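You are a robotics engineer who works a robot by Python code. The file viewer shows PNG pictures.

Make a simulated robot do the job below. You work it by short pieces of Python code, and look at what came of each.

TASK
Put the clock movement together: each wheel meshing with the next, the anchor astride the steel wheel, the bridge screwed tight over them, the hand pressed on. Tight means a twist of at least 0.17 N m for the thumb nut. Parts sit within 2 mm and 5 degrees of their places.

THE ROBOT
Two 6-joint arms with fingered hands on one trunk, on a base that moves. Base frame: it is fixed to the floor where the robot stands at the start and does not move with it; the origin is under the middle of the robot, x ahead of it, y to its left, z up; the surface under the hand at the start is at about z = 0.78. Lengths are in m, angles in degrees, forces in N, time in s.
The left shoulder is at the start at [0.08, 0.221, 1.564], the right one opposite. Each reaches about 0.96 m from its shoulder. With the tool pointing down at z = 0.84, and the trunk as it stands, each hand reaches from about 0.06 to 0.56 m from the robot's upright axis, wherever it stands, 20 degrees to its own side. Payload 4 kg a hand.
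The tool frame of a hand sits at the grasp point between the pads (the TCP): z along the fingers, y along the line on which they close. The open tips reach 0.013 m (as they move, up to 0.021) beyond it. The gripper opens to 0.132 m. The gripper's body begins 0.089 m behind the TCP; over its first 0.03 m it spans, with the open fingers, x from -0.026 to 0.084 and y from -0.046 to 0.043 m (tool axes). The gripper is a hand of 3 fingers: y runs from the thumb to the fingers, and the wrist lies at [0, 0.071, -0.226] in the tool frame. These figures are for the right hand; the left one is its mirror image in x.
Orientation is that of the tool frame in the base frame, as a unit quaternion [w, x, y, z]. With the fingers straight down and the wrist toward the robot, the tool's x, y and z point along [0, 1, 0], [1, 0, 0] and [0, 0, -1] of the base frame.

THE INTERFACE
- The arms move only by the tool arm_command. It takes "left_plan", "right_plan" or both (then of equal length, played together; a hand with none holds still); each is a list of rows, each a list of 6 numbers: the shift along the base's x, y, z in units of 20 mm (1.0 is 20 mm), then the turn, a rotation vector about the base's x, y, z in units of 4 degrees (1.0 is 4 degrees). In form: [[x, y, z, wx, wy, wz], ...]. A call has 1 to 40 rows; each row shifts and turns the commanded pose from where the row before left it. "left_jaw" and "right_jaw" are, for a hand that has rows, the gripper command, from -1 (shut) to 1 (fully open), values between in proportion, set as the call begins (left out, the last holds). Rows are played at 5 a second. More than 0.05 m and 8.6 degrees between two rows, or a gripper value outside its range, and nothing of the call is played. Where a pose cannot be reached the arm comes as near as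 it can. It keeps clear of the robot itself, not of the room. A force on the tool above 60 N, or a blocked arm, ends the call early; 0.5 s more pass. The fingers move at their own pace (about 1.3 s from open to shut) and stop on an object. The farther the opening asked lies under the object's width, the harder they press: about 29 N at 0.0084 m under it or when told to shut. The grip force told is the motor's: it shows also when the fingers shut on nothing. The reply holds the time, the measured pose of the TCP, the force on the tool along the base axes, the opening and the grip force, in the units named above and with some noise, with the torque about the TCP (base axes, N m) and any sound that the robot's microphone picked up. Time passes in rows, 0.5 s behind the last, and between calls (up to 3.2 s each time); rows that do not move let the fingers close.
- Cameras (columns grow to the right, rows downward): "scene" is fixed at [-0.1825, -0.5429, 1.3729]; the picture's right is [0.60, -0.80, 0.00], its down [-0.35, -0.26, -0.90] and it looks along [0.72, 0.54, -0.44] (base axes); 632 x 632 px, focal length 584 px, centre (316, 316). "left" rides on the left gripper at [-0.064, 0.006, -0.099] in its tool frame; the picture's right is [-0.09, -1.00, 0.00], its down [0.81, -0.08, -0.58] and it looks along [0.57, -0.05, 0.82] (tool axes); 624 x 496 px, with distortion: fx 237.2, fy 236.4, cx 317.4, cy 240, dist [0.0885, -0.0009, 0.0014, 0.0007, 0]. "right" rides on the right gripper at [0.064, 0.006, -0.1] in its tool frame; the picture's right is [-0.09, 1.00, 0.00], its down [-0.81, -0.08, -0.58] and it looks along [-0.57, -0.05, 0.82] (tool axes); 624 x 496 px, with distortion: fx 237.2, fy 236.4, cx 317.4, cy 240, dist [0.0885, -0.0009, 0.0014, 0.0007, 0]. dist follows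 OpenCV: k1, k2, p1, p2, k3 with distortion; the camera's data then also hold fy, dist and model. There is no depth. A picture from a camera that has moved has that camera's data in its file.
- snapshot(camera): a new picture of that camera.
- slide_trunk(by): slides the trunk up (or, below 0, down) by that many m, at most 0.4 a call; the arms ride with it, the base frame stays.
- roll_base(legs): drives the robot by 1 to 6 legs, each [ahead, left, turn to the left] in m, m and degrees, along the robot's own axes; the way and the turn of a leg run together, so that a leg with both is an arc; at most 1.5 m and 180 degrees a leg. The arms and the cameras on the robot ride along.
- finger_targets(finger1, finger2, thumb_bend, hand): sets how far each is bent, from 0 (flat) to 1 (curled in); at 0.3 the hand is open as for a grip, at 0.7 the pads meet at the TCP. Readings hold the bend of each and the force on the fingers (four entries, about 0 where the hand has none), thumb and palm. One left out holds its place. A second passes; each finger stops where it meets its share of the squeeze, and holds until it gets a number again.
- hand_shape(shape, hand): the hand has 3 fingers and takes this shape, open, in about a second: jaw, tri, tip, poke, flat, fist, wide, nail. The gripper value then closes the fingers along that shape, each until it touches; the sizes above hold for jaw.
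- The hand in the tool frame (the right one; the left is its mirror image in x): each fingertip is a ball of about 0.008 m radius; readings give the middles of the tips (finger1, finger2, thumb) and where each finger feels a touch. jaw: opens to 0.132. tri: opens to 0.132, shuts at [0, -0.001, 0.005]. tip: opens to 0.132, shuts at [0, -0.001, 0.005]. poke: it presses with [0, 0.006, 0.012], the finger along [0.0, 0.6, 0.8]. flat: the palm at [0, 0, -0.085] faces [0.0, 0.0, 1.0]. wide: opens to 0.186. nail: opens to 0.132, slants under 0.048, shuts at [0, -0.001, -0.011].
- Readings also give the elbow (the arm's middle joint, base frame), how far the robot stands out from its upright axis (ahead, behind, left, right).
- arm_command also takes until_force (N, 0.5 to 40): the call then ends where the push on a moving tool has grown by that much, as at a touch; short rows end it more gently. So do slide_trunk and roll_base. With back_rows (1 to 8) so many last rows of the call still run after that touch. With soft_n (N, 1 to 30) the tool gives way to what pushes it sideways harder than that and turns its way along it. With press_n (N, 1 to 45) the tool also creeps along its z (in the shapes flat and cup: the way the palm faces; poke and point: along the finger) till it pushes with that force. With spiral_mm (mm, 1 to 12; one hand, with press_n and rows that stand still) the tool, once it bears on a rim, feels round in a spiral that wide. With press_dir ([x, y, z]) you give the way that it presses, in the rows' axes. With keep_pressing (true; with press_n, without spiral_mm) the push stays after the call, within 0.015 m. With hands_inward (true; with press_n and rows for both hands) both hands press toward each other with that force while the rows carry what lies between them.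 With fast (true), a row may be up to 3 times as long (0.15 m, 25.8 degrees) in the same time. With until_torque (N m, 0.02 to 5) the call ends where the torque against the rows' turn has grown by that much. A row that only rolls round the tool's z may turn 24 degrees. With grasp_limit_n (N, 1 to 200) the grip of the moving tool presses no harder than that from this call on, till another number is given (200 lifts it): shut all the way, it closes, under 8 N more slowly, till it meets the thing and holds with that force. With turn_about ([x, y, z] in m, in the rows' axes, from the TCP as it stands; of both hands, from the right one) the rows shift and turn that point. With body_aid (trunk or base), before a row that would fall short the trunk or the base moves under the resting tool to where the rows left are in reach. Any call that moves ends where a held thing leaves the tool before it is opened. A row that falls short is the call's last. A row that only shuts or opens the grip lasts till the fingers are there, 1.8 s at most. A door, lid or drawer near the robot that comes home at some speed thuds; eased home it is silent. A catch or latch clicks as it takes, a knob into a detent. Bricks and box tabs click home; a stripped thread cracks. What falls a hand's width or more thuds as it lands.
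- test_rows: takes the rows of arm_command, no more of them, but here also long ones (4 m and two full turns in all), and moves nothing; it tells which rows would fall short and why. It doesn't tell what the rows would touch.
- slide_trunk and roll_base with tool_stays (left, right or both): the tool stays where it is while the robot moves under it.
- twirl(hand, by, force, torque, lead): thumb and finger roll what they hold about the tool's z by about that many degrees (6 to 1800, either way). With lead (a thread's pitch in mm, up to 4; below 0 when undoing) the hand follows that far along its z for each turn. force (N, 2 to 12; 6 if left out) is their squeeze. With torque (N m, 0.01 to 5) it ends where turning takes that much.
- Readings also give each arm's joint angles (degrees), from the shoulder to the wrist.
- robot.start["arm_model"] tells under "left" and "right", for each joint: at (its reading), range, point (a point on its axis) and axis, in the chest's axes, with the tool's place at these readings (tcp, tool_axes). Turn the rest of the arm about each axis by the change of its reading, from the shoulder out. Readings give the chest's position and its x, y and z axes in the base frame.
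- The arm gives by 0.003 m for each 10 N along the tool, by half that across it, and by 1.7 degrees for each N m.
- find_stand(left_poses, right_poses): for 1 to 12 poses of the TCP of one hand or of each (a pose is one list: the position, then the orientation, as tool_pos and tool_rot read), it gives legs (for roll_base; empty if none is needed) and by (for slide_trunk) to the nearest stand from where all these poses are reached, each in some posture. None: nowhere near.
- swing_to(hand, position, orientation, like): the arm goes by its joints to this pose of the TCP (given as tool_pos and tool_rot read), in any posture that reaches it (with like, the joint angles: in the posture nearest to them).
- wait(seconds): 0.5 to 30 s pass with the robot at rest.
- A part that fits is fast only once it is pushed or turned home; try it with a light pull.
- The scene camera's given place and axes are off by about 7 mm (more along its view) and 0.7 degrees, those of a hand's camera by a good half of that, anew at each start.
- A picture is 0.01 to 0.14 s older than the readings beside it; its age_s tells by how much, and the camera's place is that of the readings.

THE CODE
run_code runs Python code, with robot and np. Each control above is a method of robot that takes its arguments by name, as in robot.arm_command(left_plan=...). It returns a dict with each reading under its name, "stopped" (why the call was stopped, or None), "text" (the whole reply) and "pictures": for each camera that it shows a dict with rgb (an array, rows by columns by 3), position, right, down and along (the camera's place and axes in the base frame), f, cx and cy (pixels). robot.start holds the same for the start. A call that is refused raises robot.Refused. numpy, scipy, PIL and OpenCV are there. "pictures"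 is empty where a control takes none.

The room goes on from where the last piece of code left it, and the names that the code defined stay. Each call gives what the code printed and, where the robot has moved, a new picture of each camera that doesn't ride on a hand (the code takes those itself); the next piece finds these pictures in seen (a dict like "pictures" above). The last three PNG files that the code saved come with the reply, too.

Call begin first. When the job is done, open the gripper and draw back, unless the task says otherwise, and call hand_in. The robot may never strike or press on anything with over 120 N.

Request:
begin()

```text
The code runs in /workdir/runs/start0.
time: 0.0
left_tool_pos: [0.6507, 0.2059, 0.9998]
left_tool_rot: [-0.002, 0.707, 0.708, -0.001]
left_wrist_force: [0.1, -0.7, -0.1]
left_moment: [-0.03, 0.0, -0.02]
left_finger_gap: 0.1318
left_grasp_force: 0.0
left_shape: jaw
left_bend: [0.3, 0.3, 0.3]
left_finger forces: [0.0, 0.0, 0.0, 0.0, 0.1, 0.0]
left_fingertips: [[-0.0124, 0.0741, 0.005], [0.0121, 0.0737, 0.0054], [0.0, -0.0744, 0.0033]]
left_joint angles: [-1.3, 53.6, 0.0, 18.1, 0.9, -111.5, 1.3]
left_elbow: [0.4032, 0.2128, 1.3753]
right_tool_pos: [0.6444, -0.2214, 0.9992]
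right_tool_rot: [-0.001, 0.707, 0.707, -0.001]
right_wrist_force: [-0.5, 0.0, -0.3]
right_moment: [0.02, 0.0, 0.01]
right_finger_gap: 0.1321
right_grasp_force: 0.1
right_shape: jaw
right_bend: [0.3, 0.3, 0.3]
right_finger forces: [0.0, 0.0, 0.0, 0.1, 0.0, 0.0]
right_fingertips: [[0.0121, 0.0739, 0.0057], [-0.0118, 0.074, 0.0057], [0.0, -0.0747, 0.004]]
right_joint angles: [0.1, 49.0, 0.0, 27.2, 0.0, -116.1, -0.1]
right_elbow: [0.3876, -0.2209, 1.3466]
trunk travel left (down, up): [-0.816, 0.024]
robot x, y, heading: [0.0023, 0.0007, -0.0]
stands out: [0.777, 0.29, 0.294, 0.293]
chest position: [0.0057, 0.0001, 1.5635]
chest axes: [[1.0, 0.0, -0.004], [0.0, 1.0, 0.0], [0.004, 0.0, 1.0]]
at 0 s; pictures: scene
```

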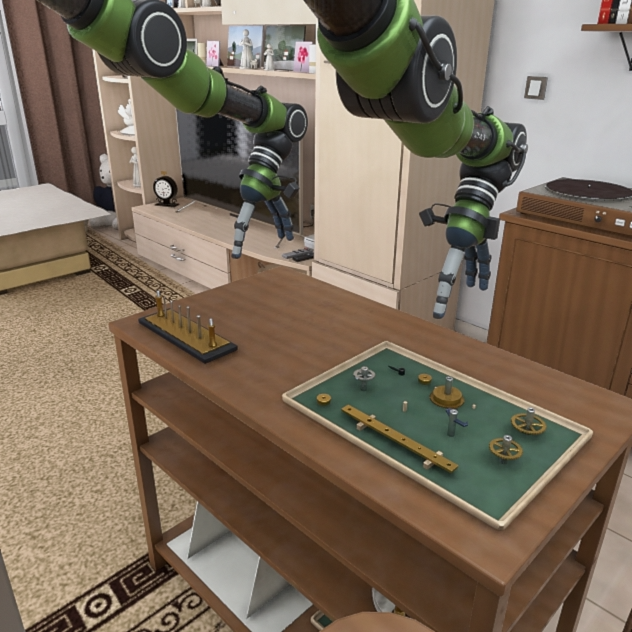

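```python
from PIL import Image
import cv2, json
print(robot.start.keys())
print(robot.start["arm_model"])
def save(p,name,scale=1,crop=None):
    im=Image.fromarray(p['rgb'] if isinstance(p,dict) else p)
    if crop: im=im.crop(crop)
    if scale!=1: im=im.resize((int(im.width*scale),int(im.height*scale)),Image.LANCZOS)
    im.save(name)
L=robot.snapshot(camera='left'); R=robot.snapshot(camera='right')
print(L.keys()); 
print({k:v for k,v in L['pictures']['left'].items() if k!='rgb'})
save(L['pictures']['left'],'l.png',2); save(R['pictures']['right'],'r.png',2)
save(robot.start['pictures']['scene'],'s.png',3,(270,320,620,540))
```

```text
dict_keys(['stopped', 'text', 'time', 'left_tool_pos', 'left_tool_rot', 'left_wrist_force', 'left_moment', 'left_finger_gap', 'left_grasp_force', 'left_shape', 'left_bend', 'left_finger forces', 'left_fingertips', 'left_joint angles', 'left_elbow', 'right_tool_pos', 'right_tool_rot', 'right_wrist_force', 'right_moment', 'right_finger_gap', 'right_grasp_force', 'right_shape', 'right_bend', 'right_finger forces', 'right_fingertips', 'right_joint angles', 'right_elbow', 'trunk travel left (down, up)', 'robot x, y, heading', 'stands out', 'chest position', 'chest axes', 'pictures', 'arm_model'])
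{'left': {'at': [-1.26, 53.57, 0.0, 18.1, 0.87, -111.53, 1.28], 'range': [[-107.0, 107.0], [-66.0, 124.0], [0.0, 0.0], [2.0, 147.0], [-164.0, 164.0], [-115.0, 115.0], [-172.0, 172.0]], 'point': [[0.0733, 0.2209, 0.104], [0.0737, 0.2209, 0.0004], [0.1645, 0.2189, -0.066], [0.3987, 0.2138, -0.1904], [0.4909, 0.2118, -0.2605], [0.7119, 0.2069, -0.3328], [0.6672, 0.2069, -0.3867]], 'axis': [[-0.004, 0.0, 1.0], [-0.0219, -0.9998, 0.0], [0.0, 0.0, 0.0], [-0.0219, -0.9998, 0.0], [-0.9503, 0.0208, 0.3108], [-0.0172, -0.9997, 0.0144], [0.638, 0.0001, 0.77]], 'slides': [False, False, False, False, False, False, False], 'tcp': [0.6426, 0.2069, -0.5588], 'tool_axes': [[0.0, 1.0, -0.0001], [1.0, 0.0, 0.0062], [0.0062, -0.0001, -1.0]]}, 'right': {'at': [0.06, 49.04, 0.0, 27.2, -0.05, -116.1, -0.06], 'range': [[-107.0, 107.0], [-66.0, 124.0], [0.0, 0.0], [2.0, 147.0], [-164.0, 164.0], [-115.0, 115.0], [-172.0, 172.0]], 'point': [[0.0733, -0.2208, 0.1041], [0.0737, -0.2208, 0.0005], [0.159, -0.2209, -0.073], [0.3826, -0.2211, -0.2155], [0.4802, -0.2212, -0.278], [0.7063, -0.2214, -0.3324], [0.6616, -0.2214, -0.3863]], 'axis': [[0.004, 0.0, -1.0], [-0.0011, -1.0, 0.0], [0.0, 0.0, 0.0], [-0.0011, -1.0, 0.0], [0.9722, -0.001, -0.234], [-0.0009, -1.0, 0.0008], [-0.6379, -0.0001, -0.7701]], 'slides': [False, False, False, False, False, False, False], 'tcp': [0.637, -0.2215, -0.5585], 'tool_axes': [[0.0, 1.0, -0.0001], [1.0, 0.0, 0.0064], [0.0064, -0.0001, -1.0]]}}
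dict_keys(['stopped', 'text', 'taken', 'pictures'])
{'position': array([0.6568, 0.1429, 1.0984]), 'right': array([-0.9958, -0.092 ,  0.0023]), 'down': array([-0.0739,  0.8144,  0.5755]), 'along': array([-0.0548,  0.5728, -0.8179]), 'f': 237.2, 'cx': 317.4, 'cy': 240.0, 'fy': 236.4, 'dist': array([ 0.0885, -0.0009,  0.0014,  0.0007,  0.    ]), 'model': 'radial', 'age_s': 0.041}
at 0 s; pictures: l.png, r.png, s.png
```

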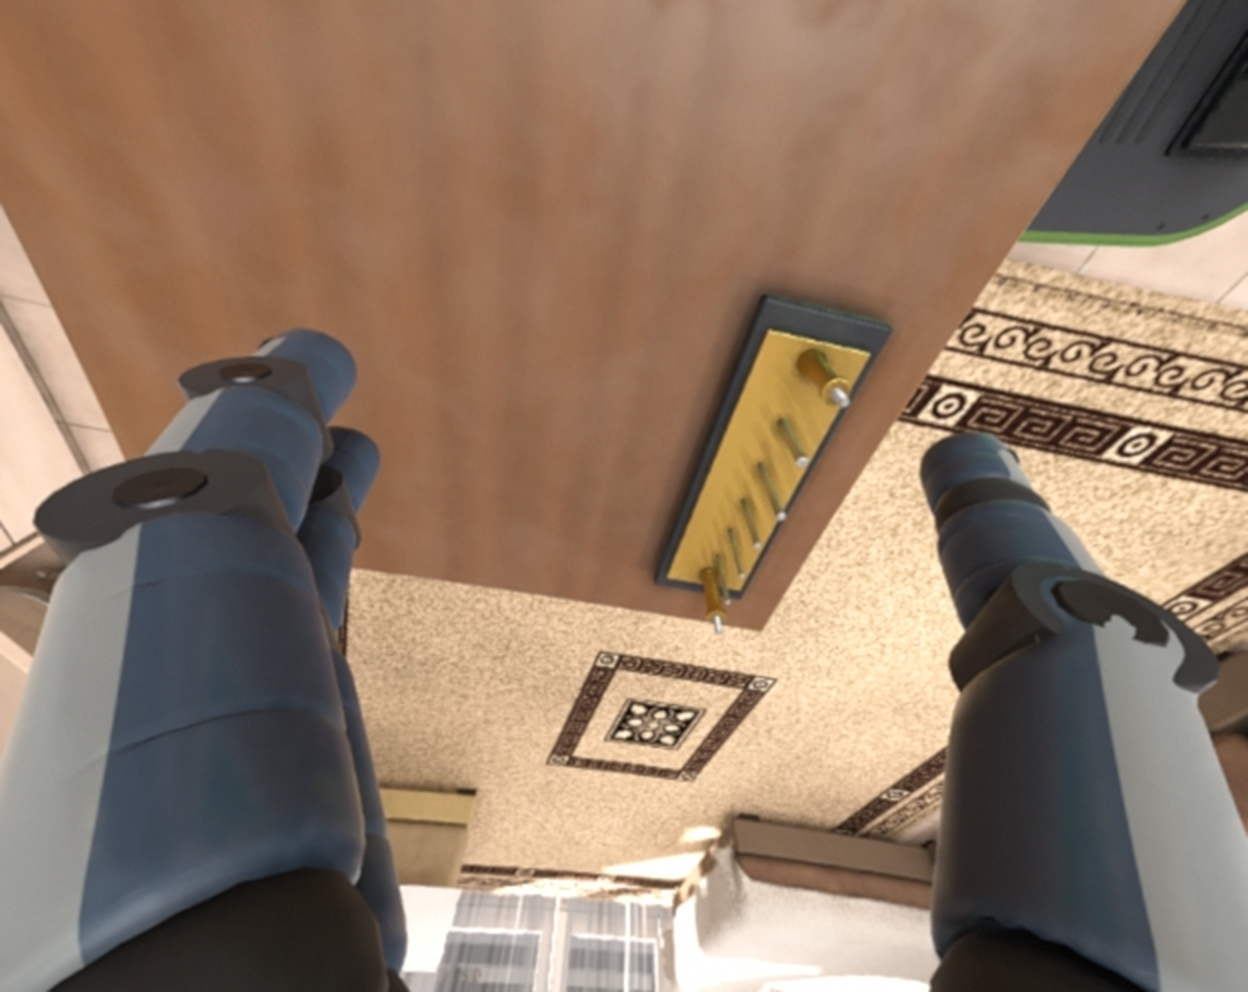

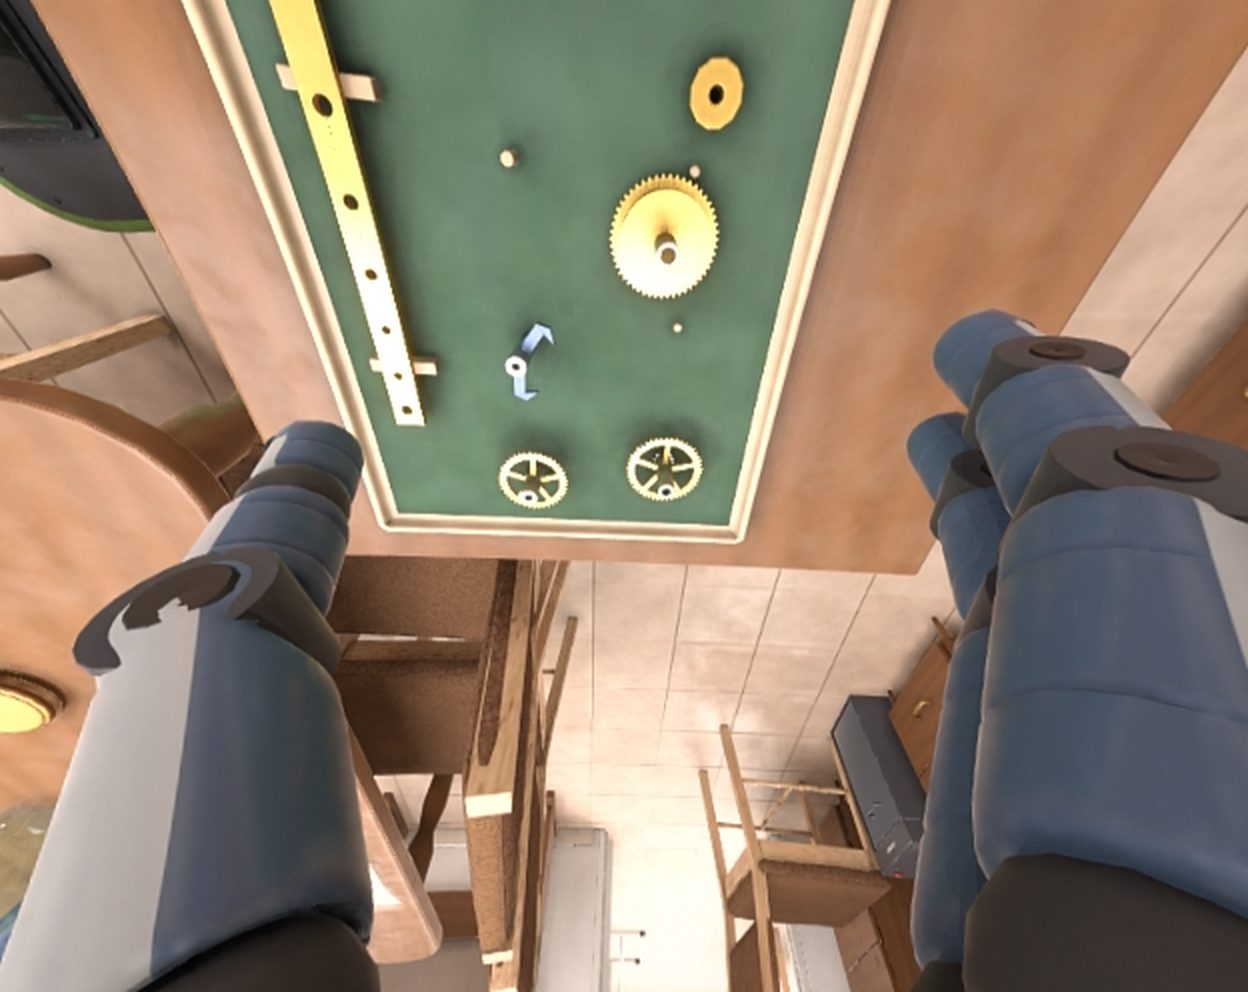

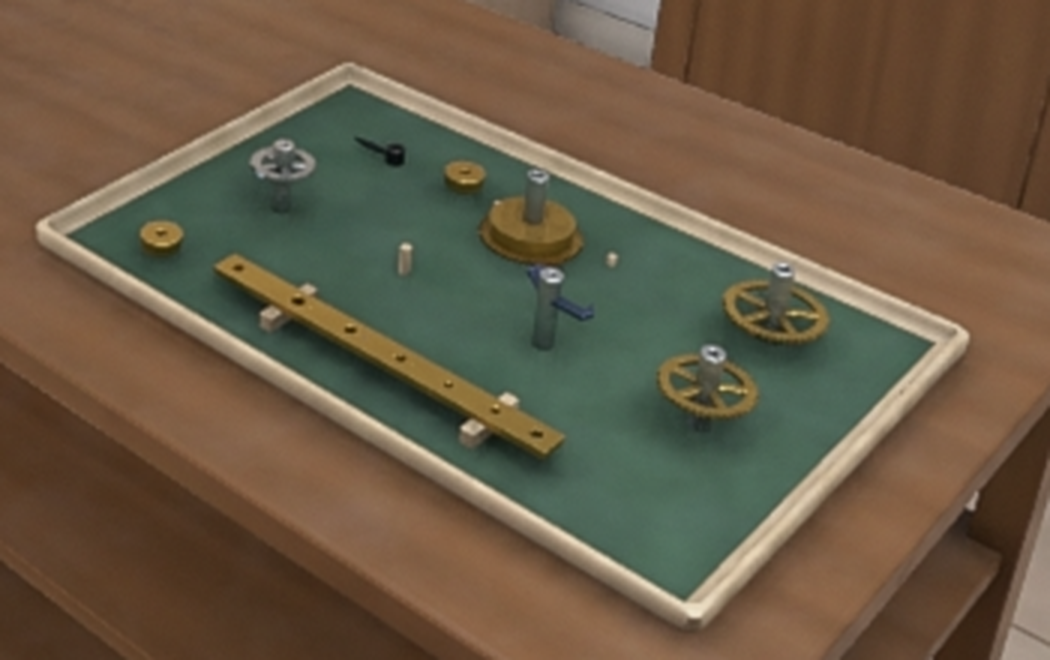

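```python
from scipy.spatial.transform import Rotation as Rot
def ray(p,u,v):
    if 'dist' in p and p.get('dist') is not None:
        K=np.array([[p['f'],0,p['cx']],[0,p.get('fy',p['f']),p['cy']],[0,0,1]])
        xy=cv2.undistortPointsIter(np.array([[[u,v]]],float),K,np.array(p['dist'],float),None,None,(3,50,1e-9))[0,0]
    else:
        xy=np.array([(u-p['cx'])/p['f'],(v-p['cy'])/p['f']])
    d=xy[0]*np.array(p['right'])+xy[1]*np.array(p['down'])+np.array(p['along'])
    return np.array(p['position']),d/np.linalg.norm(d)
def onz(p,u,v,z):
    o,d=ray(p,u,v); return o+d*(z-o[2])/d[2]
def proj(p,X):
    X=np.atleast_2d(np.array(X,float))-np.array(p['position'])
    c=np.stack([X@np.array(p['right']),X@np.array(p['down']),X@np.array(p['along'])],1)
    x=c[:,0]/c[:,2]; y=c[:,1]/c[:,2]
    if p.get('dist') is not None:
        k1,k2,p1,p2,k3=p['dist']; r2=x*x+y*y; f=1+k1*r2+k2*r2**2+k3*r2**3
        x,y=x*f+2*p1*x*y+p2*(r2+2*x*x), y*f+p1*(r2+2*y*y)+2*p2*x*y
    return np.squeeze(np.stack([p['f']*x+p['cx'],p.get('fy',p['f'])*y+p['cy']],1))
def tri(obs):
    A=np.zeros((3,3));b=np.zeros(3);rs=[]
    for p,u,v in obs:
        o,d=ray(p,u,v);M=np.eye(3)-np.outer(d,d);A+=M;b+=M@o;rs.append((o,M))
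    X=np.linalg.solve(A,b)
    return X,[float(np.round(np.linalg.norm(M@(X-o))*1000,2)) for o,M in rs]
np.set_printoptions(precision=4,suppress=True,linewidth=150)
S0=robot.start['pictures']['scene']; L0=L['pictures']['left']; R0=R['pictures']['right']
save(S0,'s.png',9,(125,275,255,375))
save(L0,'l.png',6,(310,135,470,325))
for n,(u,v) in dict(barrel=(333,118),w2=(333,234),w3=(267,240),anchor=(258,183),nut=(358,47),bend=(205,211)).items(): print(n,onz(R0,u,v,0.8))
for n,(u,v) in dict(c1=(382,148),c2=(445,163),c3=(328,290)).items(): print(n,onz(L0,u,v,0.79))
for n,(u,v) in dict(t1=(109,323),t2=(292,268),t3=(497,592),tr1=(283,397),tr2=(386,342),tr3=(593,432),tr4=(501,528)).items(): print(n,onz(S0,u,v,0.78))
```

```text
barrel [ 0.6624 -0.2023  0.8   ]
w2 [ 0.6541 -0.3581  0.8   ]
w3 [ 0.5522 -0.3598  0.8   ]
anchor [ 0.5606 -0.2685  0.8   ]
nut [ 0.6888 -0.1468  0.8   ]
bend [ 0.4778 -0.3027  0.8   ]
c1 [0.5698 0.2133 0.79  ]
c2 [0.4869 0.2255 0.79  ]
c3 [0.6061 0.4705 0.79  ]
t1 [0.4881 0.5406 0.78  ]
t2 [1.0037 0.4229 0.78  ]
t3 [ 0.3274 -0.4293  0.78  ]
tr1 [0.4928 0.0336 0.78  ]
tr2 [ 0.7845 -0.0094  0.78  ]
tr3 [ 0.7185 -0.442   0.78  ]
tr4 [ 0.4263 -0.3967  0.78  ]
at 0 s; pictures: s.png, l.png
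```

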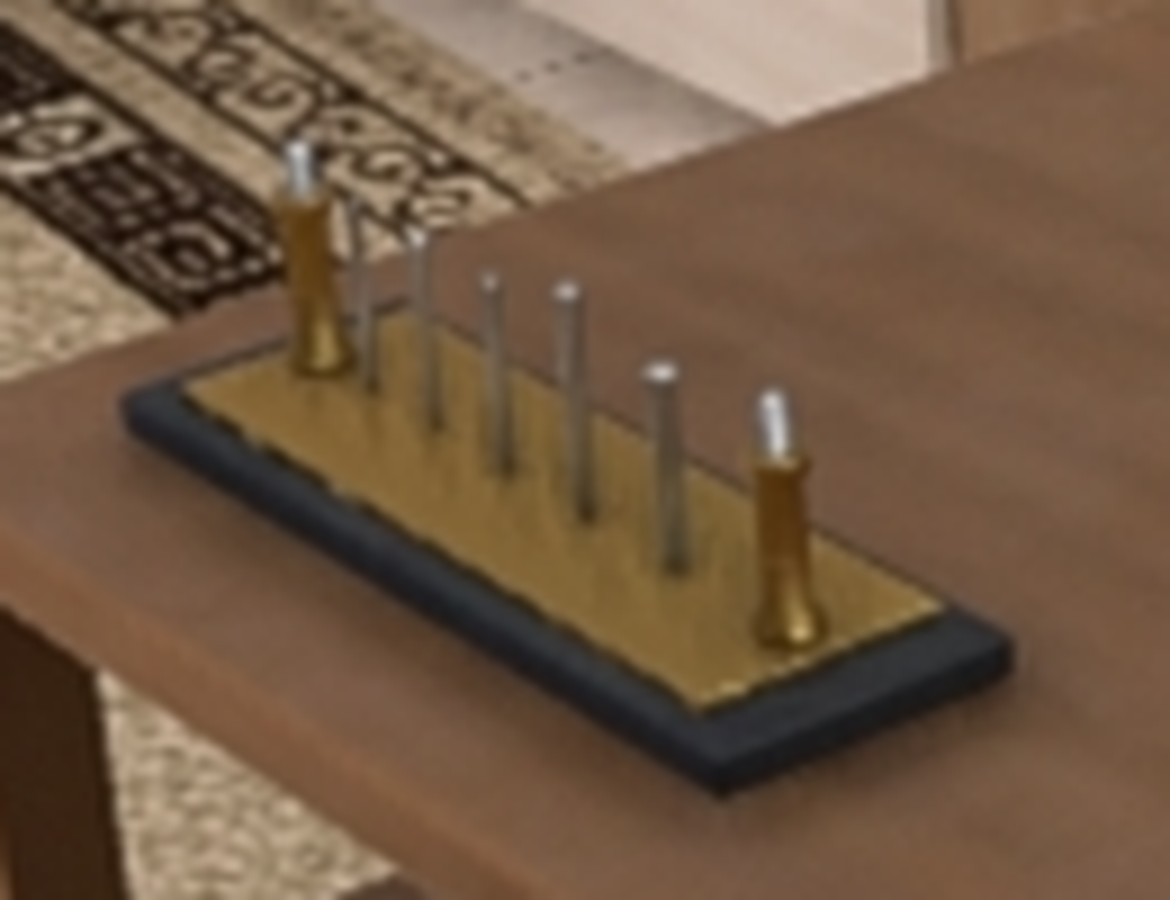

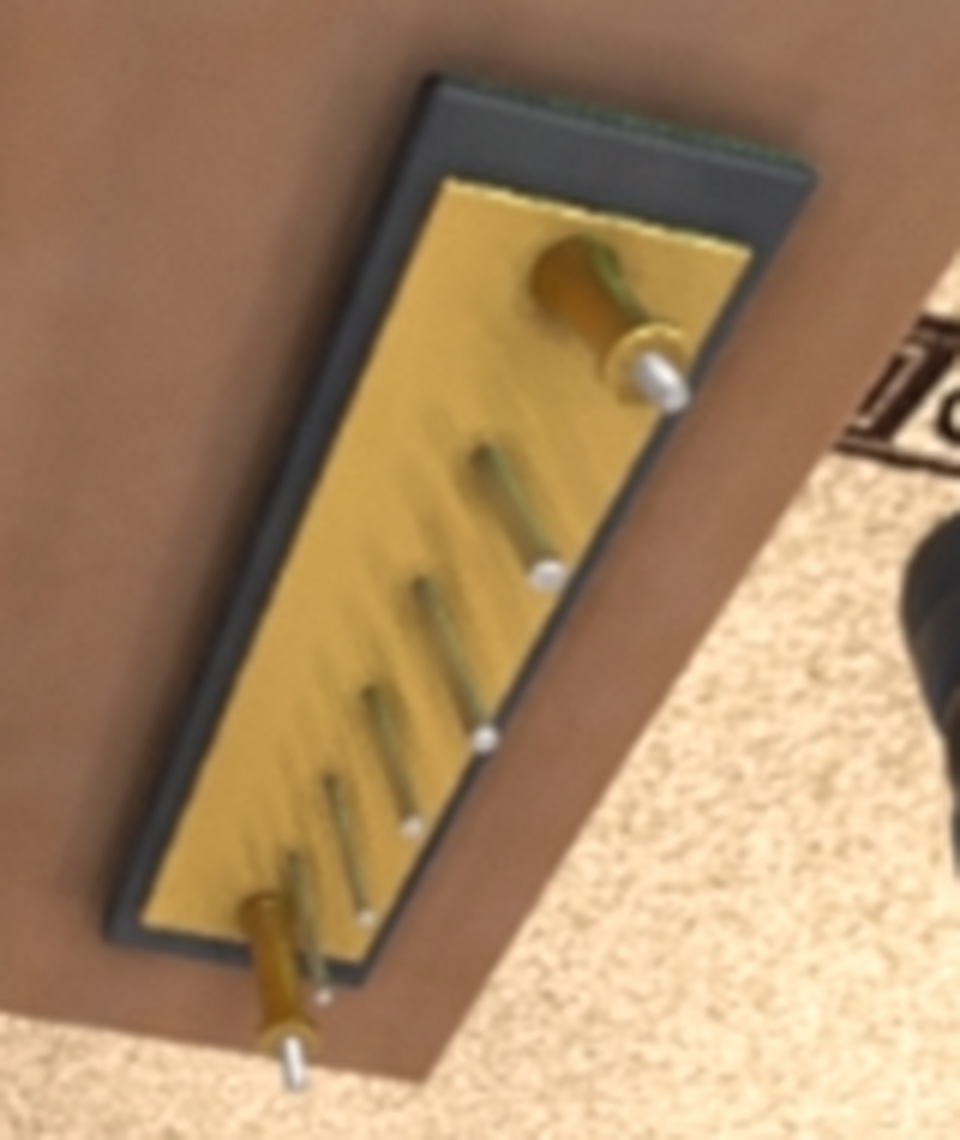

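```python
from scipy.optimize import least_squares
AM=robot.start['arm_model']
def fk(hand,q,allp=False):
    m=AM[hand]; Rr=np.eye(3); t=np.zeros(3); pts=[]
    for i in range(7):
        a=np.array(m['axis'][i],float); p=np.array(m['point'][i]); pts.append(Rr@p+t)
        if np.linalg.norm(a)<.5: continue
        Ri=Rot.from_rotvec(a/np.linalg.norm(a)*np.radians(q[i]-m['at'][i])).as_matrix()
        t=t+Rr@(p-Ri@p); Rr=Rr@Ri
    P=Rr@np.array(m['tcp'])+t; Rt=Rr@np.array(m['tool_axes']).T
    return (P,Rt,pts) if allp else (P,Rt)
def Rdown(yaw):  # yaw = direction of tool y in base, degrees
    return Rot.from_euler('z',yaw,degrees=True).as_matrix()@np.array([[0,1,0],[1,0,0],[0,0,-1.]])
def q2R(q): return Rot.from_quat([q[1],q[2],q[3],q[0]]).as_matrix()
def R2q(Rm):
    q=Rot.from_matrix(Rm).as_quat(); return [float(q[3]),float(q[0]),float(q[1]),float(q[2])]
def ik_all(hand,P,Rt):
    # analytic-ish: wrist centre first, then wrist
    m=AM[hand]; rg=np.array(m['range']); idx=[0,1,3,4,5,6]; sols=[]
    for s in ([0,50,40,0,-60,0],[0,50,40,90,60,-90],[0,50,40,-90,60,90],[0,50,40,90,-60,90],[0,50,40,-90,-60,-90],[0,50,40,0,30,160],[0,50,40,0,30,-160]):
        def f(x):
            q=np.zeros(7);q[idx]=x;p,r=fk(hand,q)
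            return np.r_[(p-P)*5,Rot.from_matrix(r@Rt.T).as_rotvec()]
        r=least_squares(f,s,bounds=(rg[idx,0],rg[idx,1]),max_nfev=40,x_scale=30)
        if r.cost<1e-6 and not any(np.abs(r.x-o).max()<2 for o in sols): sols.append(r.x)
    return sols
import time
t=time.time()
for yaw in (0,60,90,120,150,180,-150,-120,-90,-60):
    print(yaw,[np.round(s) for s in ik_all('right',np.array([0.55,0.15,0.84-1.35]),Rdown(yaw))])
print(time.time()-t)
```

```text
0 [array([ -34.,   64.,    5.,   22., -103.,   33.]), array([ -34.,   57.,   19.,   23., -110.,   36.])]
60 []
90 [array([ -43.,   50.,   33.,  -30., -110.,  -51.]), array([-43.,  50.,  33., 150., 110., 129.])]
120 [array([ -44.,   41.,   51.,  -39., -101.,  -80.]), array([-44.,  41.,  51., 141., 101., 100.])]
150 [array([ -44.,   33.,   65.,  -38.,  -86., -107.]), array([-44.,  33.,  65., 142.,  86.,  73.])]
180 [array([ -43.,   27.,   74.,  -27.,  -72., -136.]), array([-43.,  27.,  74., 153.,  72.,  44.])]
-150 [array([ -39.,   25.,   78.,   -6.,  -63., -170.])]
-120 [array([-35.,  25.,  77.,  17., -66., 153.]), array([ -35.,   25.,   77., -163.,   66.,  -27.])]
-90 [array([-32.,  30.,  70.,  34., -78., 122.]), array([ -32.,   30.,   70., -146.,   78.,  -58.])]
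-60 [array([-31.,  36.,  59.,  40., -93.,  94.]), array([ -31.,   36.,   59., -140.,   93.,  -86.])]
3.244363784790039
at 0 s; pictures: none, as the robot has not moved
```

```python
def ik(hand,P,Rt,seed):
    m=AM[hand]; rg=np.array(m['range']); idx=[0,1,3,4,5,6]
    def f(x):
        q=np.zeros(7);q[idx]=x;p,r=fk(hand,q)
        return np.r_[(p-P)*5,Rot.from_matrix(r@Rt.T).as_rotvec()]
    r=least_squares(f,np.clip(seed,rg[idx,0]+1,rg[idx,1]-1),bounds=(rg[idx,0],rg[idx,1]),max_nfev=40,x_scale=30)
    return np.round(r.x) if r.cost<1e-6 else None
pts=dict(w2=(0.654,-0.358),w3=(0.552,-0.36),barrel=(0.662,-0.2),hand=(0.69,-0.08),bridge=(0.5,-0.18),p0=(0.53,0.25),p6=(0.57,0.45))
for by,cz in ((0.2,1.3),(0.28,1.3),(0.2,1.2),(0.28,1.2),(0.28,1.4)):
  print('base y',by,'chest',cz)
  for n,(x,y) in pts.items():
    P=np.array([x-0.006,y-by,0.84-cz])
    print('  ',n,[ (yaw,ik('right',P,Rdown(yaw),s)) for yaw,s in ((-9,[0,50,40,0,-100,0]),(81,[0,40,50,-30,-90,-70]),(171,[0,30,70,0,-60,-150]),(-99,[0,30,70,30,-80,100]))])
```

```text
base y 0.2 chest 1.3
   w2 [(-9, None), (81, array([  25.,   47.,   49.,  -39.,  -84., -105.])), (171, None), (-99, None)]
   w3 [(-9, None), (81, array([  29.,   29.,   79.,  -37.,  -92., -117.])), (171, None), (-99, None)]
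   barrel [(-9, array([  16.,   69.,    3.,   -5., -112.,   -7.])), (81, array([ 10.,  38.,  64., -41., -99., -99.])), (171, None), (-99, array([  24.,   42.,   57.,   40., -106.,   85.]))]
   hand [(-9, None), (81, array([  -1.,   41.,   58.,  -41., -104.,  -89.])), (171, None), (-99, array([  12.,   40.,   61.,   41., -100.,   95.]))]
   bridge [(-9, None), (81, array([  12.,   12.,  105.,  -43., -109., -110.])), (171, None), (-99, None)]
   p0 [(-9, None), (81, None), (171, array([ -37.,   17.,   98.,  -27.,  -85., -140.])), (-99, array([-25.,  19.,  96.,  32., -90., 131.]))]
   p6 [(-9, None), (81, None), (171, array([ -49.,   46.,   50.,  -34.,  -75., -119.])), (-99, array([-40.,  42.,  57.,  27., -69., 136.]))]
base y 0.28 chest 1.3
   w2 [(-9, None), (81, array([  31.,   62.,   18.,  -40.,  -69., -101.])), (171, None), (-99, None)]
   w3 [(-9, None), (81, array([  36.,   37.,   67.,  -35.,  -84., -119.])), (171, None), (-99, array([  47.,   56.,   30.,   33., -110.,   57.]))]
   barrel [(-9, None), (81, array([  18.,   42.,   57.,  -40.,  -92., -103.])), (171, None), (-99, array([  30.,   51.,   40.,   38., -104.,   74.]))]
   hand [(-9, None), (81, array([  6.,  42.,  56., -41., -99., -94.])), (171, None), (-99, array([  19.,   44.,   52.,   40., -102.,   87.]))]
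   bridge [(-9, None), (81, array([  21.,   16.,  100.,  -40., -102., -116.])), (171, None), (-99, None)]
   p0 [(-9, None), (81, None), (171, array([ -28.,   11.,  106.,  -23.,  -84., -148.])), (-99, array([-15.,  15., 102.,  36., -96., 125.]))]
   p6 [(-9, array([ -34.,   59.,   25.,   29., -113.,   48.])), (81, array([ -43.,   62.,   18.,  -25., -112.,  -41.])), (171, array([ -44.,   34.,   71.,  -31.,  -80., -129.])), (-99, array([-34.,  33.,  73.,  29., -78., 134.]))]
base y 0.2 chest 1.2
   w2 [(-9, None), (81, array([  25.,   49.,   61.,  -39.,  -96., -115.])), (171, None), (-99, array([  36.,   63.,   34.,   38., -112.,   73.]))]
   w3 [(-9, None), (81, array([  29.,   34.,   88.,  -38., -103., -126.])), (171, None), (-99, None)]
   barrel [(-9, None), (81, array([  10.,   42.,   74.,  -43., -109., -109.])), (171, None), (-99, None)]
   hand [(-9, None), (81, array([  -1.,   45.,   68.,  -44., -114.,  -99.])), (171, None), (-99, array([  12.,   44.,   71.,   43., -111.,  104.]))]
   bridge [(-9, None), (81, None), (171, None), (-99, None)]
   p0 [(-9, None), (81, None), (171, array([ -37.,   24.,  106.,  -28.,  -99., -146.])), (-99, array([ -25.,   25.,  104.,   33., -102.,  139.]))]
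   p6 [(-9, None), (81, None), (171, array([ -49.,   48.,   62.,  -33.,  -87., -127.])), (-99, array([-40.,  46.,  67.,  25., -82., 142.]))]
base y 0.28 chest 1.2
   w2 [(-9, None), (81, array([  31.,   58.,   44.,  -37.,  -86., -114.])), (171, None), (-99, None)]
   w3 [(-9, None), (81, array([  36.,   41.,   76.,  -35.,  -95., -127.])), (171, None), (-99, None)]
   barrel [(-9, None), (81, array([  18.,   45.,   68.,  -41., -102., -112.])), (171, None), (-99, None)]
   hand [(-9, None), (81, array([   6.,   46.,   67.,  -43., -109., -103.])), (171, None), (-99, array([  19.,   47.,   64.,   43., -113.,   97.]))]
   bridge [(-9, None), (81, array([  21.,   23.,  108.,  -43., -113., -127.])), (171, None), (-99, None)]
   p0 [(-9, None), (81, None), (171, array([ -28.,   19.,  115.,  -23.,  -99., -154.])), (-99, array([ -15.,   22.,  110.,   38., -108.,  134.]))]
   p6 [(-9, None), (81, None), (171, array([ -44.,   39.,   80.,  -31.,  -92., -136.])), (-99, array([-34.,  38.,  82.,  28., -90., 141.]))]
base y 0.28 chest 1.4
   w2 [(-9, None), (81, None), (171, None), (-99, None)]
   w3 [(-9, None), (81, array([  36.,   37.,   49.,  -38.,  -70., -109.])), (171, None), (-99, None)]
   barrel [(-9, None), (81, array([ 18.,  45.,  35., -41., -77., -90.])), (171, None), (-99, None)]
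   hand [(-9, None), (81, array([  6.,  46.,  33., -40., -83., -81.])), (171, None), (-99, array([ 19.,  51.,  23.,  39., -84.,  72.]))]
   bridge [(-9, None), (81, array([  22.,   13.,   87.,  -39.,  -90., -106.])), (171, None), (-99, array([  37.,   21.,   76.,   38., -113.,   72.]))]
   p0 [(-9, None), (81, None), (171, array([ -28.,    8.,   94.,  -24.,  -70., -141.])), (-99, array([-15.,  11.,  89.,  36., -83., 116.]))]
   p6 [(-9, None), (81, None), (171, array([ -44.,   34.,   55.,  -34.,  -66., -120.])), (-99, array([-34.,  33.,  57.,  32., -64., 125.]))]
at 0 s; pictures: none, as the robot has not moved
```

```python
ST={'r':robot.start}
def upd(r):
    ST['r']=r; return r
def pose(h):
    r=ST['r']; return np.array(r[h+'_tool_pos'],float),q2R(r[h+'_tool_rot'])
def yaw_of(Rm): return np.degrees(np.arctan2(Rm[1,1],Rm[0,1]))
def show(h='right',r=None):
    r=r or ST['r']; P,Rm=np.array(r[h+'_tool_pos']),q2R(r[h+'_tool_rot'])
    print(h,'t',r['time'],'pos',P,'yaw %.1f'%yaw_of(Rm),'z',Rm[:,2].round(3),'F',r[h+'_wrist_force'],'M',r[h+'_moment'],'gap',r[h+'_finger_gap'],'grip',r[h+'_grasp_force'],'q',r[h+'_joint angles'],'stop:',r['stopped'])
def mkrows(dP,rv,step=0.03,astep=7,nmin=1):
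    n=int(max(nmin,np.ceil(np.linalg.norm(dP)/step),np.ceil(np.linalg.norm(rv)/astep)))
    return [list(map(float,np.r_[np.array(dP)/n/0.02,np.array(rv)/n/4]))]*n
def cmd(h,rows,jaw=None,**kw):
    r=None
    for i in range(0,len(rows),40):
        a={h+'_plan':rows[i:i+40]}
        if jaw is not None: a[h+'_jaw']=jaw
        r=upd(robot.arm_command(**a,**kw))
        if r['stopped']: break
    return r
def rel(h,dP=(0,0,0),rv=(0,0,0),step=0.03,astep=7,hold=0,jaw=None,**kw):
    return cmd(h,mkrows(np.array(dP,float),np.array(rv,float),step,astep)+[[0.]*6]*hold,jaw,**kw)
def goto(h,P=None,Rm=None,step=0.03,astep=7,hold=0,jaw=None,**kw):
    p,r=pose(h)
    dP=np.zeros(3) if P is None else np.array(P,float)-p
    rv=np.zeros(3) if Rm is None else Rot.from_matrix(Rm@r.T).as_rotvec(degrees=True)
    return rel(h,dP,rv,step,astep,hold,jaw,**kw)
def snap(c): return robot.snapshot(camera=c)['pictures'][c]
for i in range(4):
    r=upd(robot.wait(seconds=0.5)); print(r['right_tool_pos'],r['right_tool_rot'],r['robot x, y, heading'],snap('right')['position'])
print(r['text'])
print(robot.test_rows(right_plan=mkrows(np.array([-0.06,0,0.0]),np.array([0,0,81.])))['text'])
```

```text
[0.6441, -0.2217, 0.9992] [-0.002, 0.707, 0.707, -0.002] [0.0023, 0.0007, -0.0] [ 0.6494 -0.1573  1.0995]
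[0.6447, -0.2213, 0.9992] [-0.002, 0.707, 0.707, -0.002] [0.0023, 0.0007, -0.0] [ 0.65   -0.1569  1.0995]
[0.6447, -0.2213, 0.9993] [-0.002, 0.707, 0.707, -0.002] [0.0023, 0.0007, -0.0] [ 0.65   -0.1569  1.0995]
[0.6447, -0.2213, 0.9993] [-0.002, 0.707, 0.707, -0.002] [0.0023, 0.0007, -0.0] [ 0.65   -0.1569  1.0995]
time: 2.0
left_tool_pos: [0.6505, 0.2062, 0.9997]
left_tool_rot: [-0.002, 0.707, 0.708, -0.001]
left_wrist_force: [1.0, -0.4, -0.3]
left_mean force: [-0.23, 0.33, -0.1]
left_moment: [0.0, -0.01, 0.02]
left_finger_gap: 0.1318
left_grasp_force: 0.0
left_shape: jaw
left_bend: [0.3, 0.3, 0.3]
left_finger forces: [0.0, 0.1, 0.0, 0.1, 0.0, 0.0]
left_fingertips: [[-0.0124, 0.0741, 0.005], [0.0121, 0.0737, 0.0054], [0.0, -0.0744, 0.0033]]
left_joint angles: [-1.2, 54.0, 0.0, 17.1, 0.9, -111.1, 1.3]
left_elbow: [0.4036, 0.2142, 1.3734]
right_tool_pos: [0.6447, -0.2213, 0.9993]
right_tool_rot: [-0.002, 0.707, 0.707, -0.002]
right_wrist_force: [-0.1, -0.5, 0.8]
right_mean force: [0.27, -0.15, -0.15]
right_moment: [0.0, 0.0, -0.02]
right_finger_gap: 0.1321
right_grasp_force: 0.1
right_shape: jaw
right_bend: [0.3, 0.3, 0.3]
right_finger forces: [0.0, 0.1, 0.1, 0.0, 0.1, 0.0]
right_fingertips: [[0.0121, 0.0739, 0.0057], [-0.0118, 0.074, 0.0057], [0.0, -0.0747, 0.004]]
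right_joint angles: [0.1, 49.4, 0.0, 26.5, 0.0, -115.9, -0.1]
right_elbow: [0.3891, -0.2195, 1.3499]
trunk travel left (down, up): [-0.816, 0.024]
robot x, y, heading: [0.0023, 0.0007, -0.0]
stands out: [0.777, 0.29, 0.294, 0.293]
chest position: [0.0057, 0.0001, 1.5635]
chest axes: [[1.0, 0.0, -0.004], [0.0, 1.0, 0.0], [0.004, 0.0, 1.0]]
right hand would fall short: row 1, 2, 3, 4, 5, 6, 7, 8 (row 1: joint 5 at its end (1 is at the shoulder); short by 0.004 m and 3.0 degrees; another posture of the arm reaches the last pose; with body_aid the robot looks for a place from which the rows are in reach)
right fingertips at the last pose, as now bent (base frame): [[0.582, -0.147, 0.997], [0.605, -0.15, 0.997], [0.57, -0.296, 0.998]]
at 2 s; pictures: scene
```

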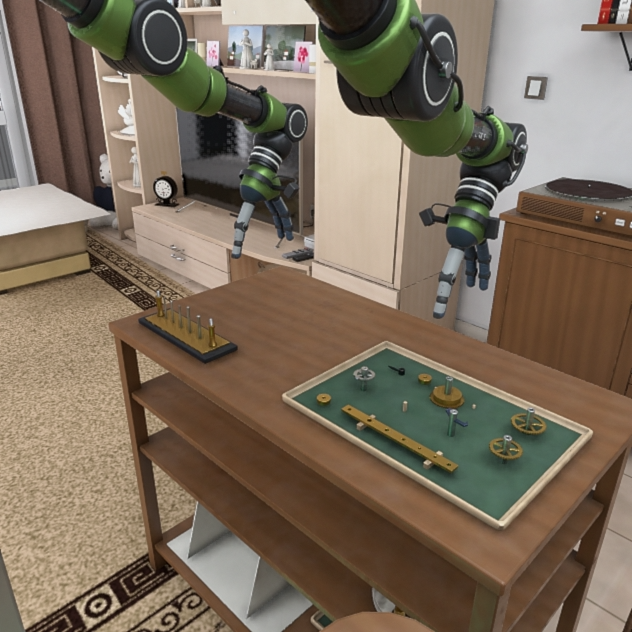

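```python
def swing(h,P,Rm,like=None):
    a=dict(hand=h,position=list(map(float,P)),orientation=R2q(Rm))
    if like is not None:
        like=list(map(float,like))
        if len(like)==6: like=like[:2]+[0.]+like[2:]
        a['like']=like
    return upd(robot.swing_to(**a))
print(ik_all('right',np.array([0.55,-0.15,1.08-1.5635]),Rdown(100)))
r=swing('right',[0.55,-0.18,1.10],Rdown(100),[0,30,70,-40,-95,-110]); show('right')
r=swing('left',[0.50,0.30,1.12],Rdown(-120),[0,30,70,40,-95,110]); show('left')
print(r['text'])
```

```text
[array([ -16.8657,   17.7466,   92.9616,  -42.7783, -110.2163,  -98.8074]), array([-16.878 ,  17.735 ,  92.9732, 137.216 , 110.2299,  81.2068])]
right t 5.5 pos [ 0.5513 -0.1802  1.1   ] yaw 99.9 z [-0.002 -0.    -1.   ] F [0.6, 0.2, 0.2] M [0.02, -0.01, 0.01] gap 0.1321 grip 0.0 q [-13.6, 16.3, 0.0, 99.1, -43.6, -111.5, -104.3] stop: None
left t 11.1 pos [0.5006 0.3002 1.12  ] yaw -119.8 z [-0.002 -0.001 -1.   ] F [-0.1, 0.3, -0.5] M [0.02, -0.02, 0.02] gap 0.1318 grip 0.1 q [2.7, 5.6, 0.0, 117.0, 147.0, 96.9, 45.7] stop: None
time: 11.1
left_tool_pos: [0.5006, 0.3002, 1.12]
left_tool_rot: [0.001, 0.966, -0.257, -0.001]
left_wrist_force: [-0.1, 0.3, -0.5]
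left_moment: [0.02, -0.02, 0.02]
left_finger_gap: 0.1318
left_grasp_force: 0.1
left_shape: jaw
left_bend: [0.3, 0.3, 0.3]
left_finger forces: [0.0, 0.0, 0.0, 0.0, 0.0, 0.0]
left_fingertips: [[-0.0124, 0.0741, 0.005], [0.0121, 0.0737, 0.0054], [0.0, -0.0744, 0.0033]]
left_joint angles: [2.7, 5.6, 0.0, 117.0, 147.0, 96.9, 45.7]
left_elbow: [0.1525, 0.2259, 1.1924]
right_tool_pos: [0.5511, -0.1802, 1.1]
right_tool_rot: [-0.001, -0.086, 0.996, 0.0]
right_wrist_force: [-0.2, 0.0, 0.8]
right_moment: [0.0, -0.02, -0.01]
right_finger_gap: 0.1321
right_grasp_force: 0.0
right_shape: jaw
right_bend: [0.3, 0.3, 0.3]
right_finger forces: [0.0, 0.0, 0.0, 0.0, 0.1, 0.1]
right_fingertips: [[0.0121, 0.0739, 0.0057], [-0.0118, 0.074, 0.0057], [0.0, -0.0747, 0.004]]
right_joint angles: [-13.6, 16.5, 0.0, 98.9, -43.5, -111.4, -104.2]
right_elbow: [0.2186, -0.1876, 1.2168]
trunk travel left (down, up): [-0.816, 0.024]
robot x, y, heading: [0.0023, 0.0007, -0.0]
stands out: [0.59, 0.29, 0.38, 0.307]
chest position: [0.0031, 0.0006, 1.5633]
chest axes: [[1.0, 0.0, -0.0024], [0.0, 1.0, -0.0003], [0.0024, 0.0003, 1.0]]
at 11 s; pictures: scene
```

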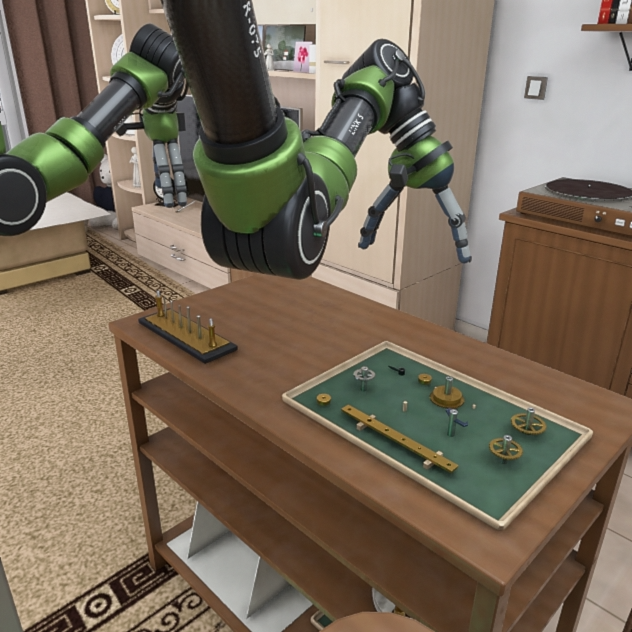

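```python
r=upd(robot.roll_base(legs=[[0,0.2,0]])); print(r['robot x, y, heading'],r['stopped'])
r=upd(robot.slide_trunk(by=-0.18)); print(r['chest position'],r['stopped'])
r=upd(robot.wait(seconds=1)); show('right'); show('left'); print(r['robot x, y, heading'],r['stands out'])
pr=snap('right'); pl=snap('left'); save(pr,'r.png',2); save(pl,'l.png',2)
```

```text
[0.0047, 0.1964, -0.1] None
[0.0039, 0.1774, 1.3868] None
right t 17.4 pos [0.5487 0.0168 0.9225] yaw 99.9 z [-0.     0.002 -1.   ] F [0.3, 0.2, -1.0] M [0.04, 0.03, 0.02] gap 0.1321 grip 0.1 q [-15.5, 17.0, 0.0, 98.1, -44.7, -112.4, -103.2] stop: None
left t 17.4 pos [0.4981 0.4964 0.9426] yaw -119.9 z [ 0.001  0.002 -1.   ] F [1.0, 0.2, 0.4] M [0.01, -0.02, -0.01] gap 0.1318 grip 0.1 q [5.1, 5.3, 0.0, 116.6, 148.8, 95.5, 44.7] stop: None
[0.0047, 0.1965, -0.1] [0.589, 0.29, 0.378, 0.332]
at 17 s; pictures: scene, r.png, l.png
```

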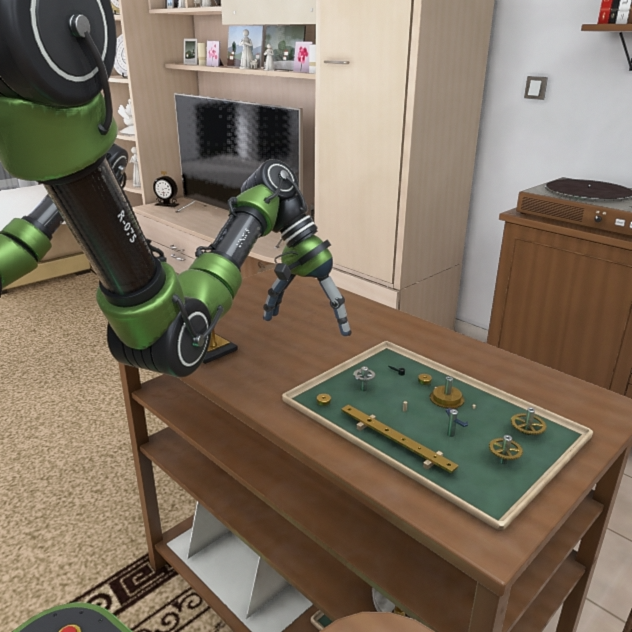

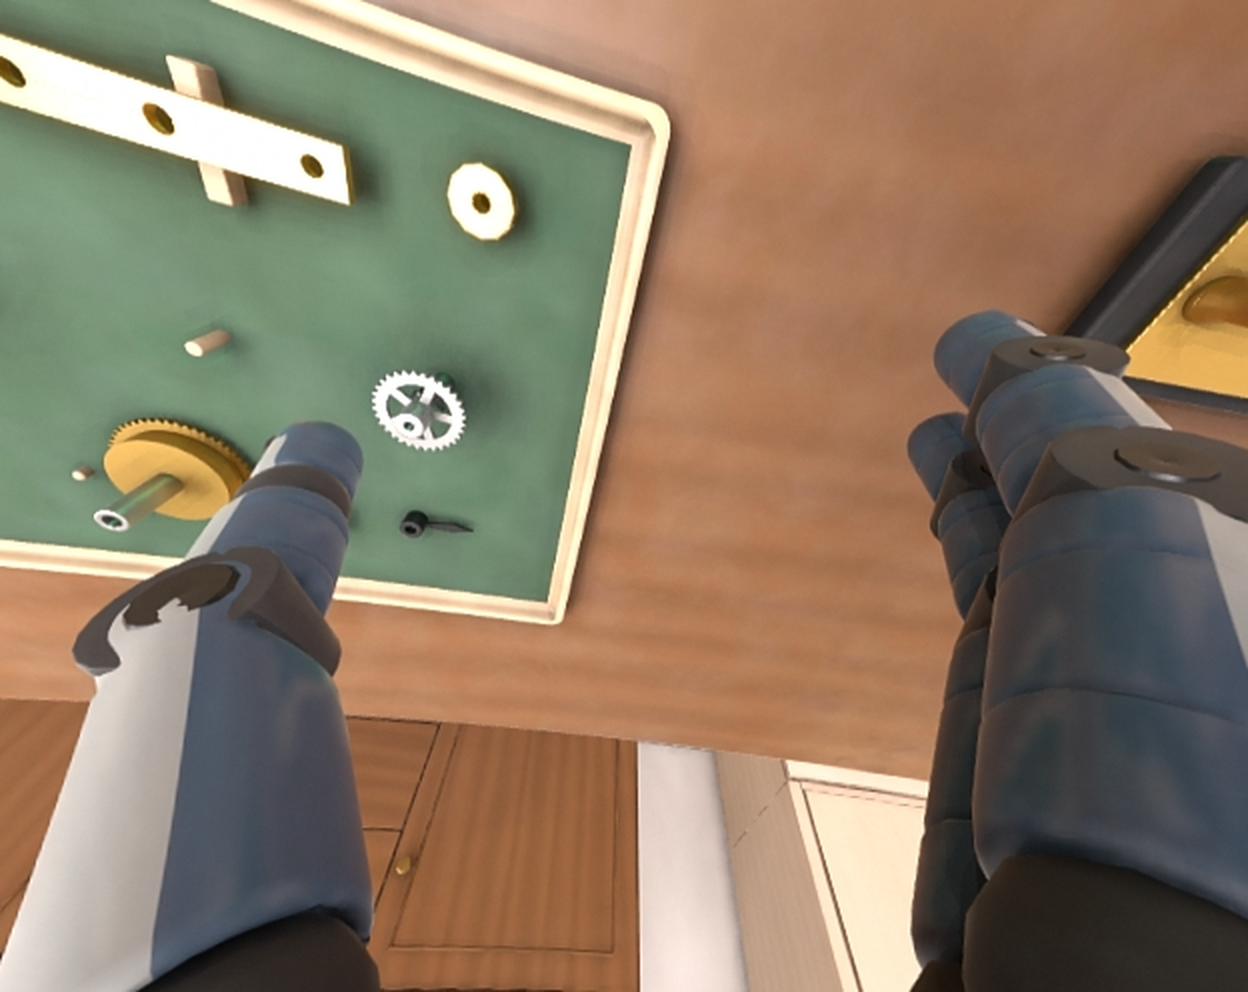

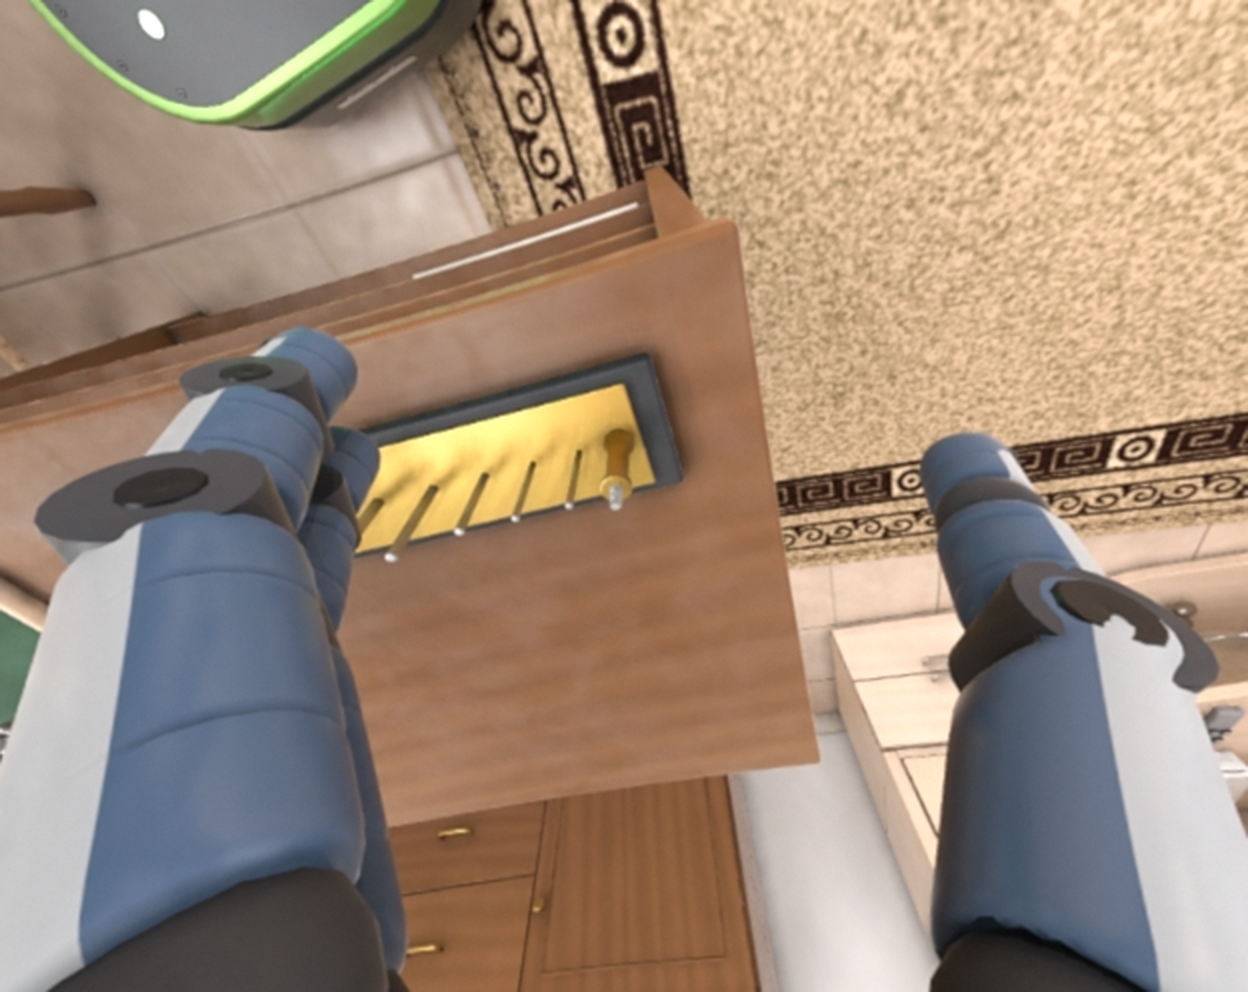

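```python
print(ST['r']['text'])
VW=[]
def view(h='right',tag='',wait=True):
    if wait: upd(robot.wait(seconds=0.5))
    p=snap(h); p=dict(p); p['tag']=tag; p['hand']=h; p['P'],p['Rm']=pose(h); p['r']={k:v for k,v in ST['r'].items() if k not in('pictures','text')}
    VW.append(p); return p
def trows(h,P,Rm,step=0.03,astep=7):
    p,r=pose(h)
    return robot.test_rows(**{h+'_plan':mkrows(np.array(P)-p,Rot.from_matrix(Rm@r.T).as_rotvec(degrees=True),step,astep)[:40]})['text']
view(tag='t0')
for P,yaw in (([0.55,-0.08,0.91],100),([0.56,-0.16,0.90],81),([0.54,-0.27,0.90],81),([0.57,-0.33,0.90],81)):
    print(trows('right',P,Rdown(yaw)))
```

```text
time: 17.4
left_tool_pos: [0.4981, 0.4964, 0.9426]
left_tool_rot: [-0.001, 0.966, -0.258, 0.0]
left_wrist_force: [1.0, 0.2, 0.4]
left_mean force: [-0.03, -0.09, -0.03]
left_moment: [0.01, -0.02, -0.01]
left_finger_gap: 0.1318
left_grasp_force: 0.1
left_shape: jaw
left_bend: [0.3, 0.3, 0.3]
left_finger forces: [0.1, 0.0, 0.1, 0.0, 0.0, 0.0]
left_fingertips: [[-0.0124, 0.0741, 0.005], [0.0121, 0.0737, 0.0054], [0.0, -0.0744, 0.0033]]
left_joint angles: [5.1, 5.3, 0.0, 116.6, 148.8, 95.5, 44.7]
left_elbow: [0.152, 0.4223, 1.0177]
right_tool_pos: [0.5487, 0.0168, 0.9225]
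right_tool_rot: [0.0, -0.086, 0.996, 0.001]
right_wrist_force: [0.3, 0.2, -1.0]
right_mean force: [0.01, 0.17, 0.03]
right_moment: [0.04, 0.03, 0.02]
right_finger_gap: 0.1321
right_grasp_force: 0.1
right_shape: jaw
right_bend: [0.3, 0.3, 0.3]
right_finger forces: [0.0, 0.0, 0.1, 0.0, 0.0, 0.0]
right_fingertips: [[0.0121, 0.0739, 0.0057], [-0.0118, 0.074, 0.0057], [0.0, -0.0747, 0.004]]
right_joint angles: [-15.5, 17.0, 0.0, 98.1, -44.7, -112.4, -103.2]
right_elbow: [0.2235, 0.0154, 1.0375]
trunk travel left (down, up): [-0.636, 0.204]
robot x, y, heading: [0.0047, 0.1965, -0.1]
stands out: [0.589, 0.29, 0.378, 0.332]
chest position: [0.0034, 0.1773, 1.3869]
chest axes: [[1.0, -0.0003, -0.0023], [0.0003, 0.9999, 0.0153], [0.0023, -0.0153, 0.9999]]
every row is in reach
right fingertips at the last pose, as now bent (base frame): [[0.526, -0.009, 0.903], [0.55, -0.005, 0.903], [0.563, -0.154, 0.904]]
every row is in reach
right fingertips at the last pose, as now bent (base frame): [[0.56, -0.085, 0.893], [0.584, -0.089, 0.893], [0.549, -0.234, 0.894]]
every row is in reach
right fingertips at the last pose, as now bent (base frame): [[0.54, -0.195, 0.893], [0.564, -0.199, 0.893], [0.528, -0.344, 0.894]]
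every row is in reach
right fingertips at the last pose, as now bent (base frame): [[0.571, -0.255, 0.892], [0.594, -0.259, 0.892], [0.559, -0.404, 0.893]]
at 18 s; pictures: scene
```

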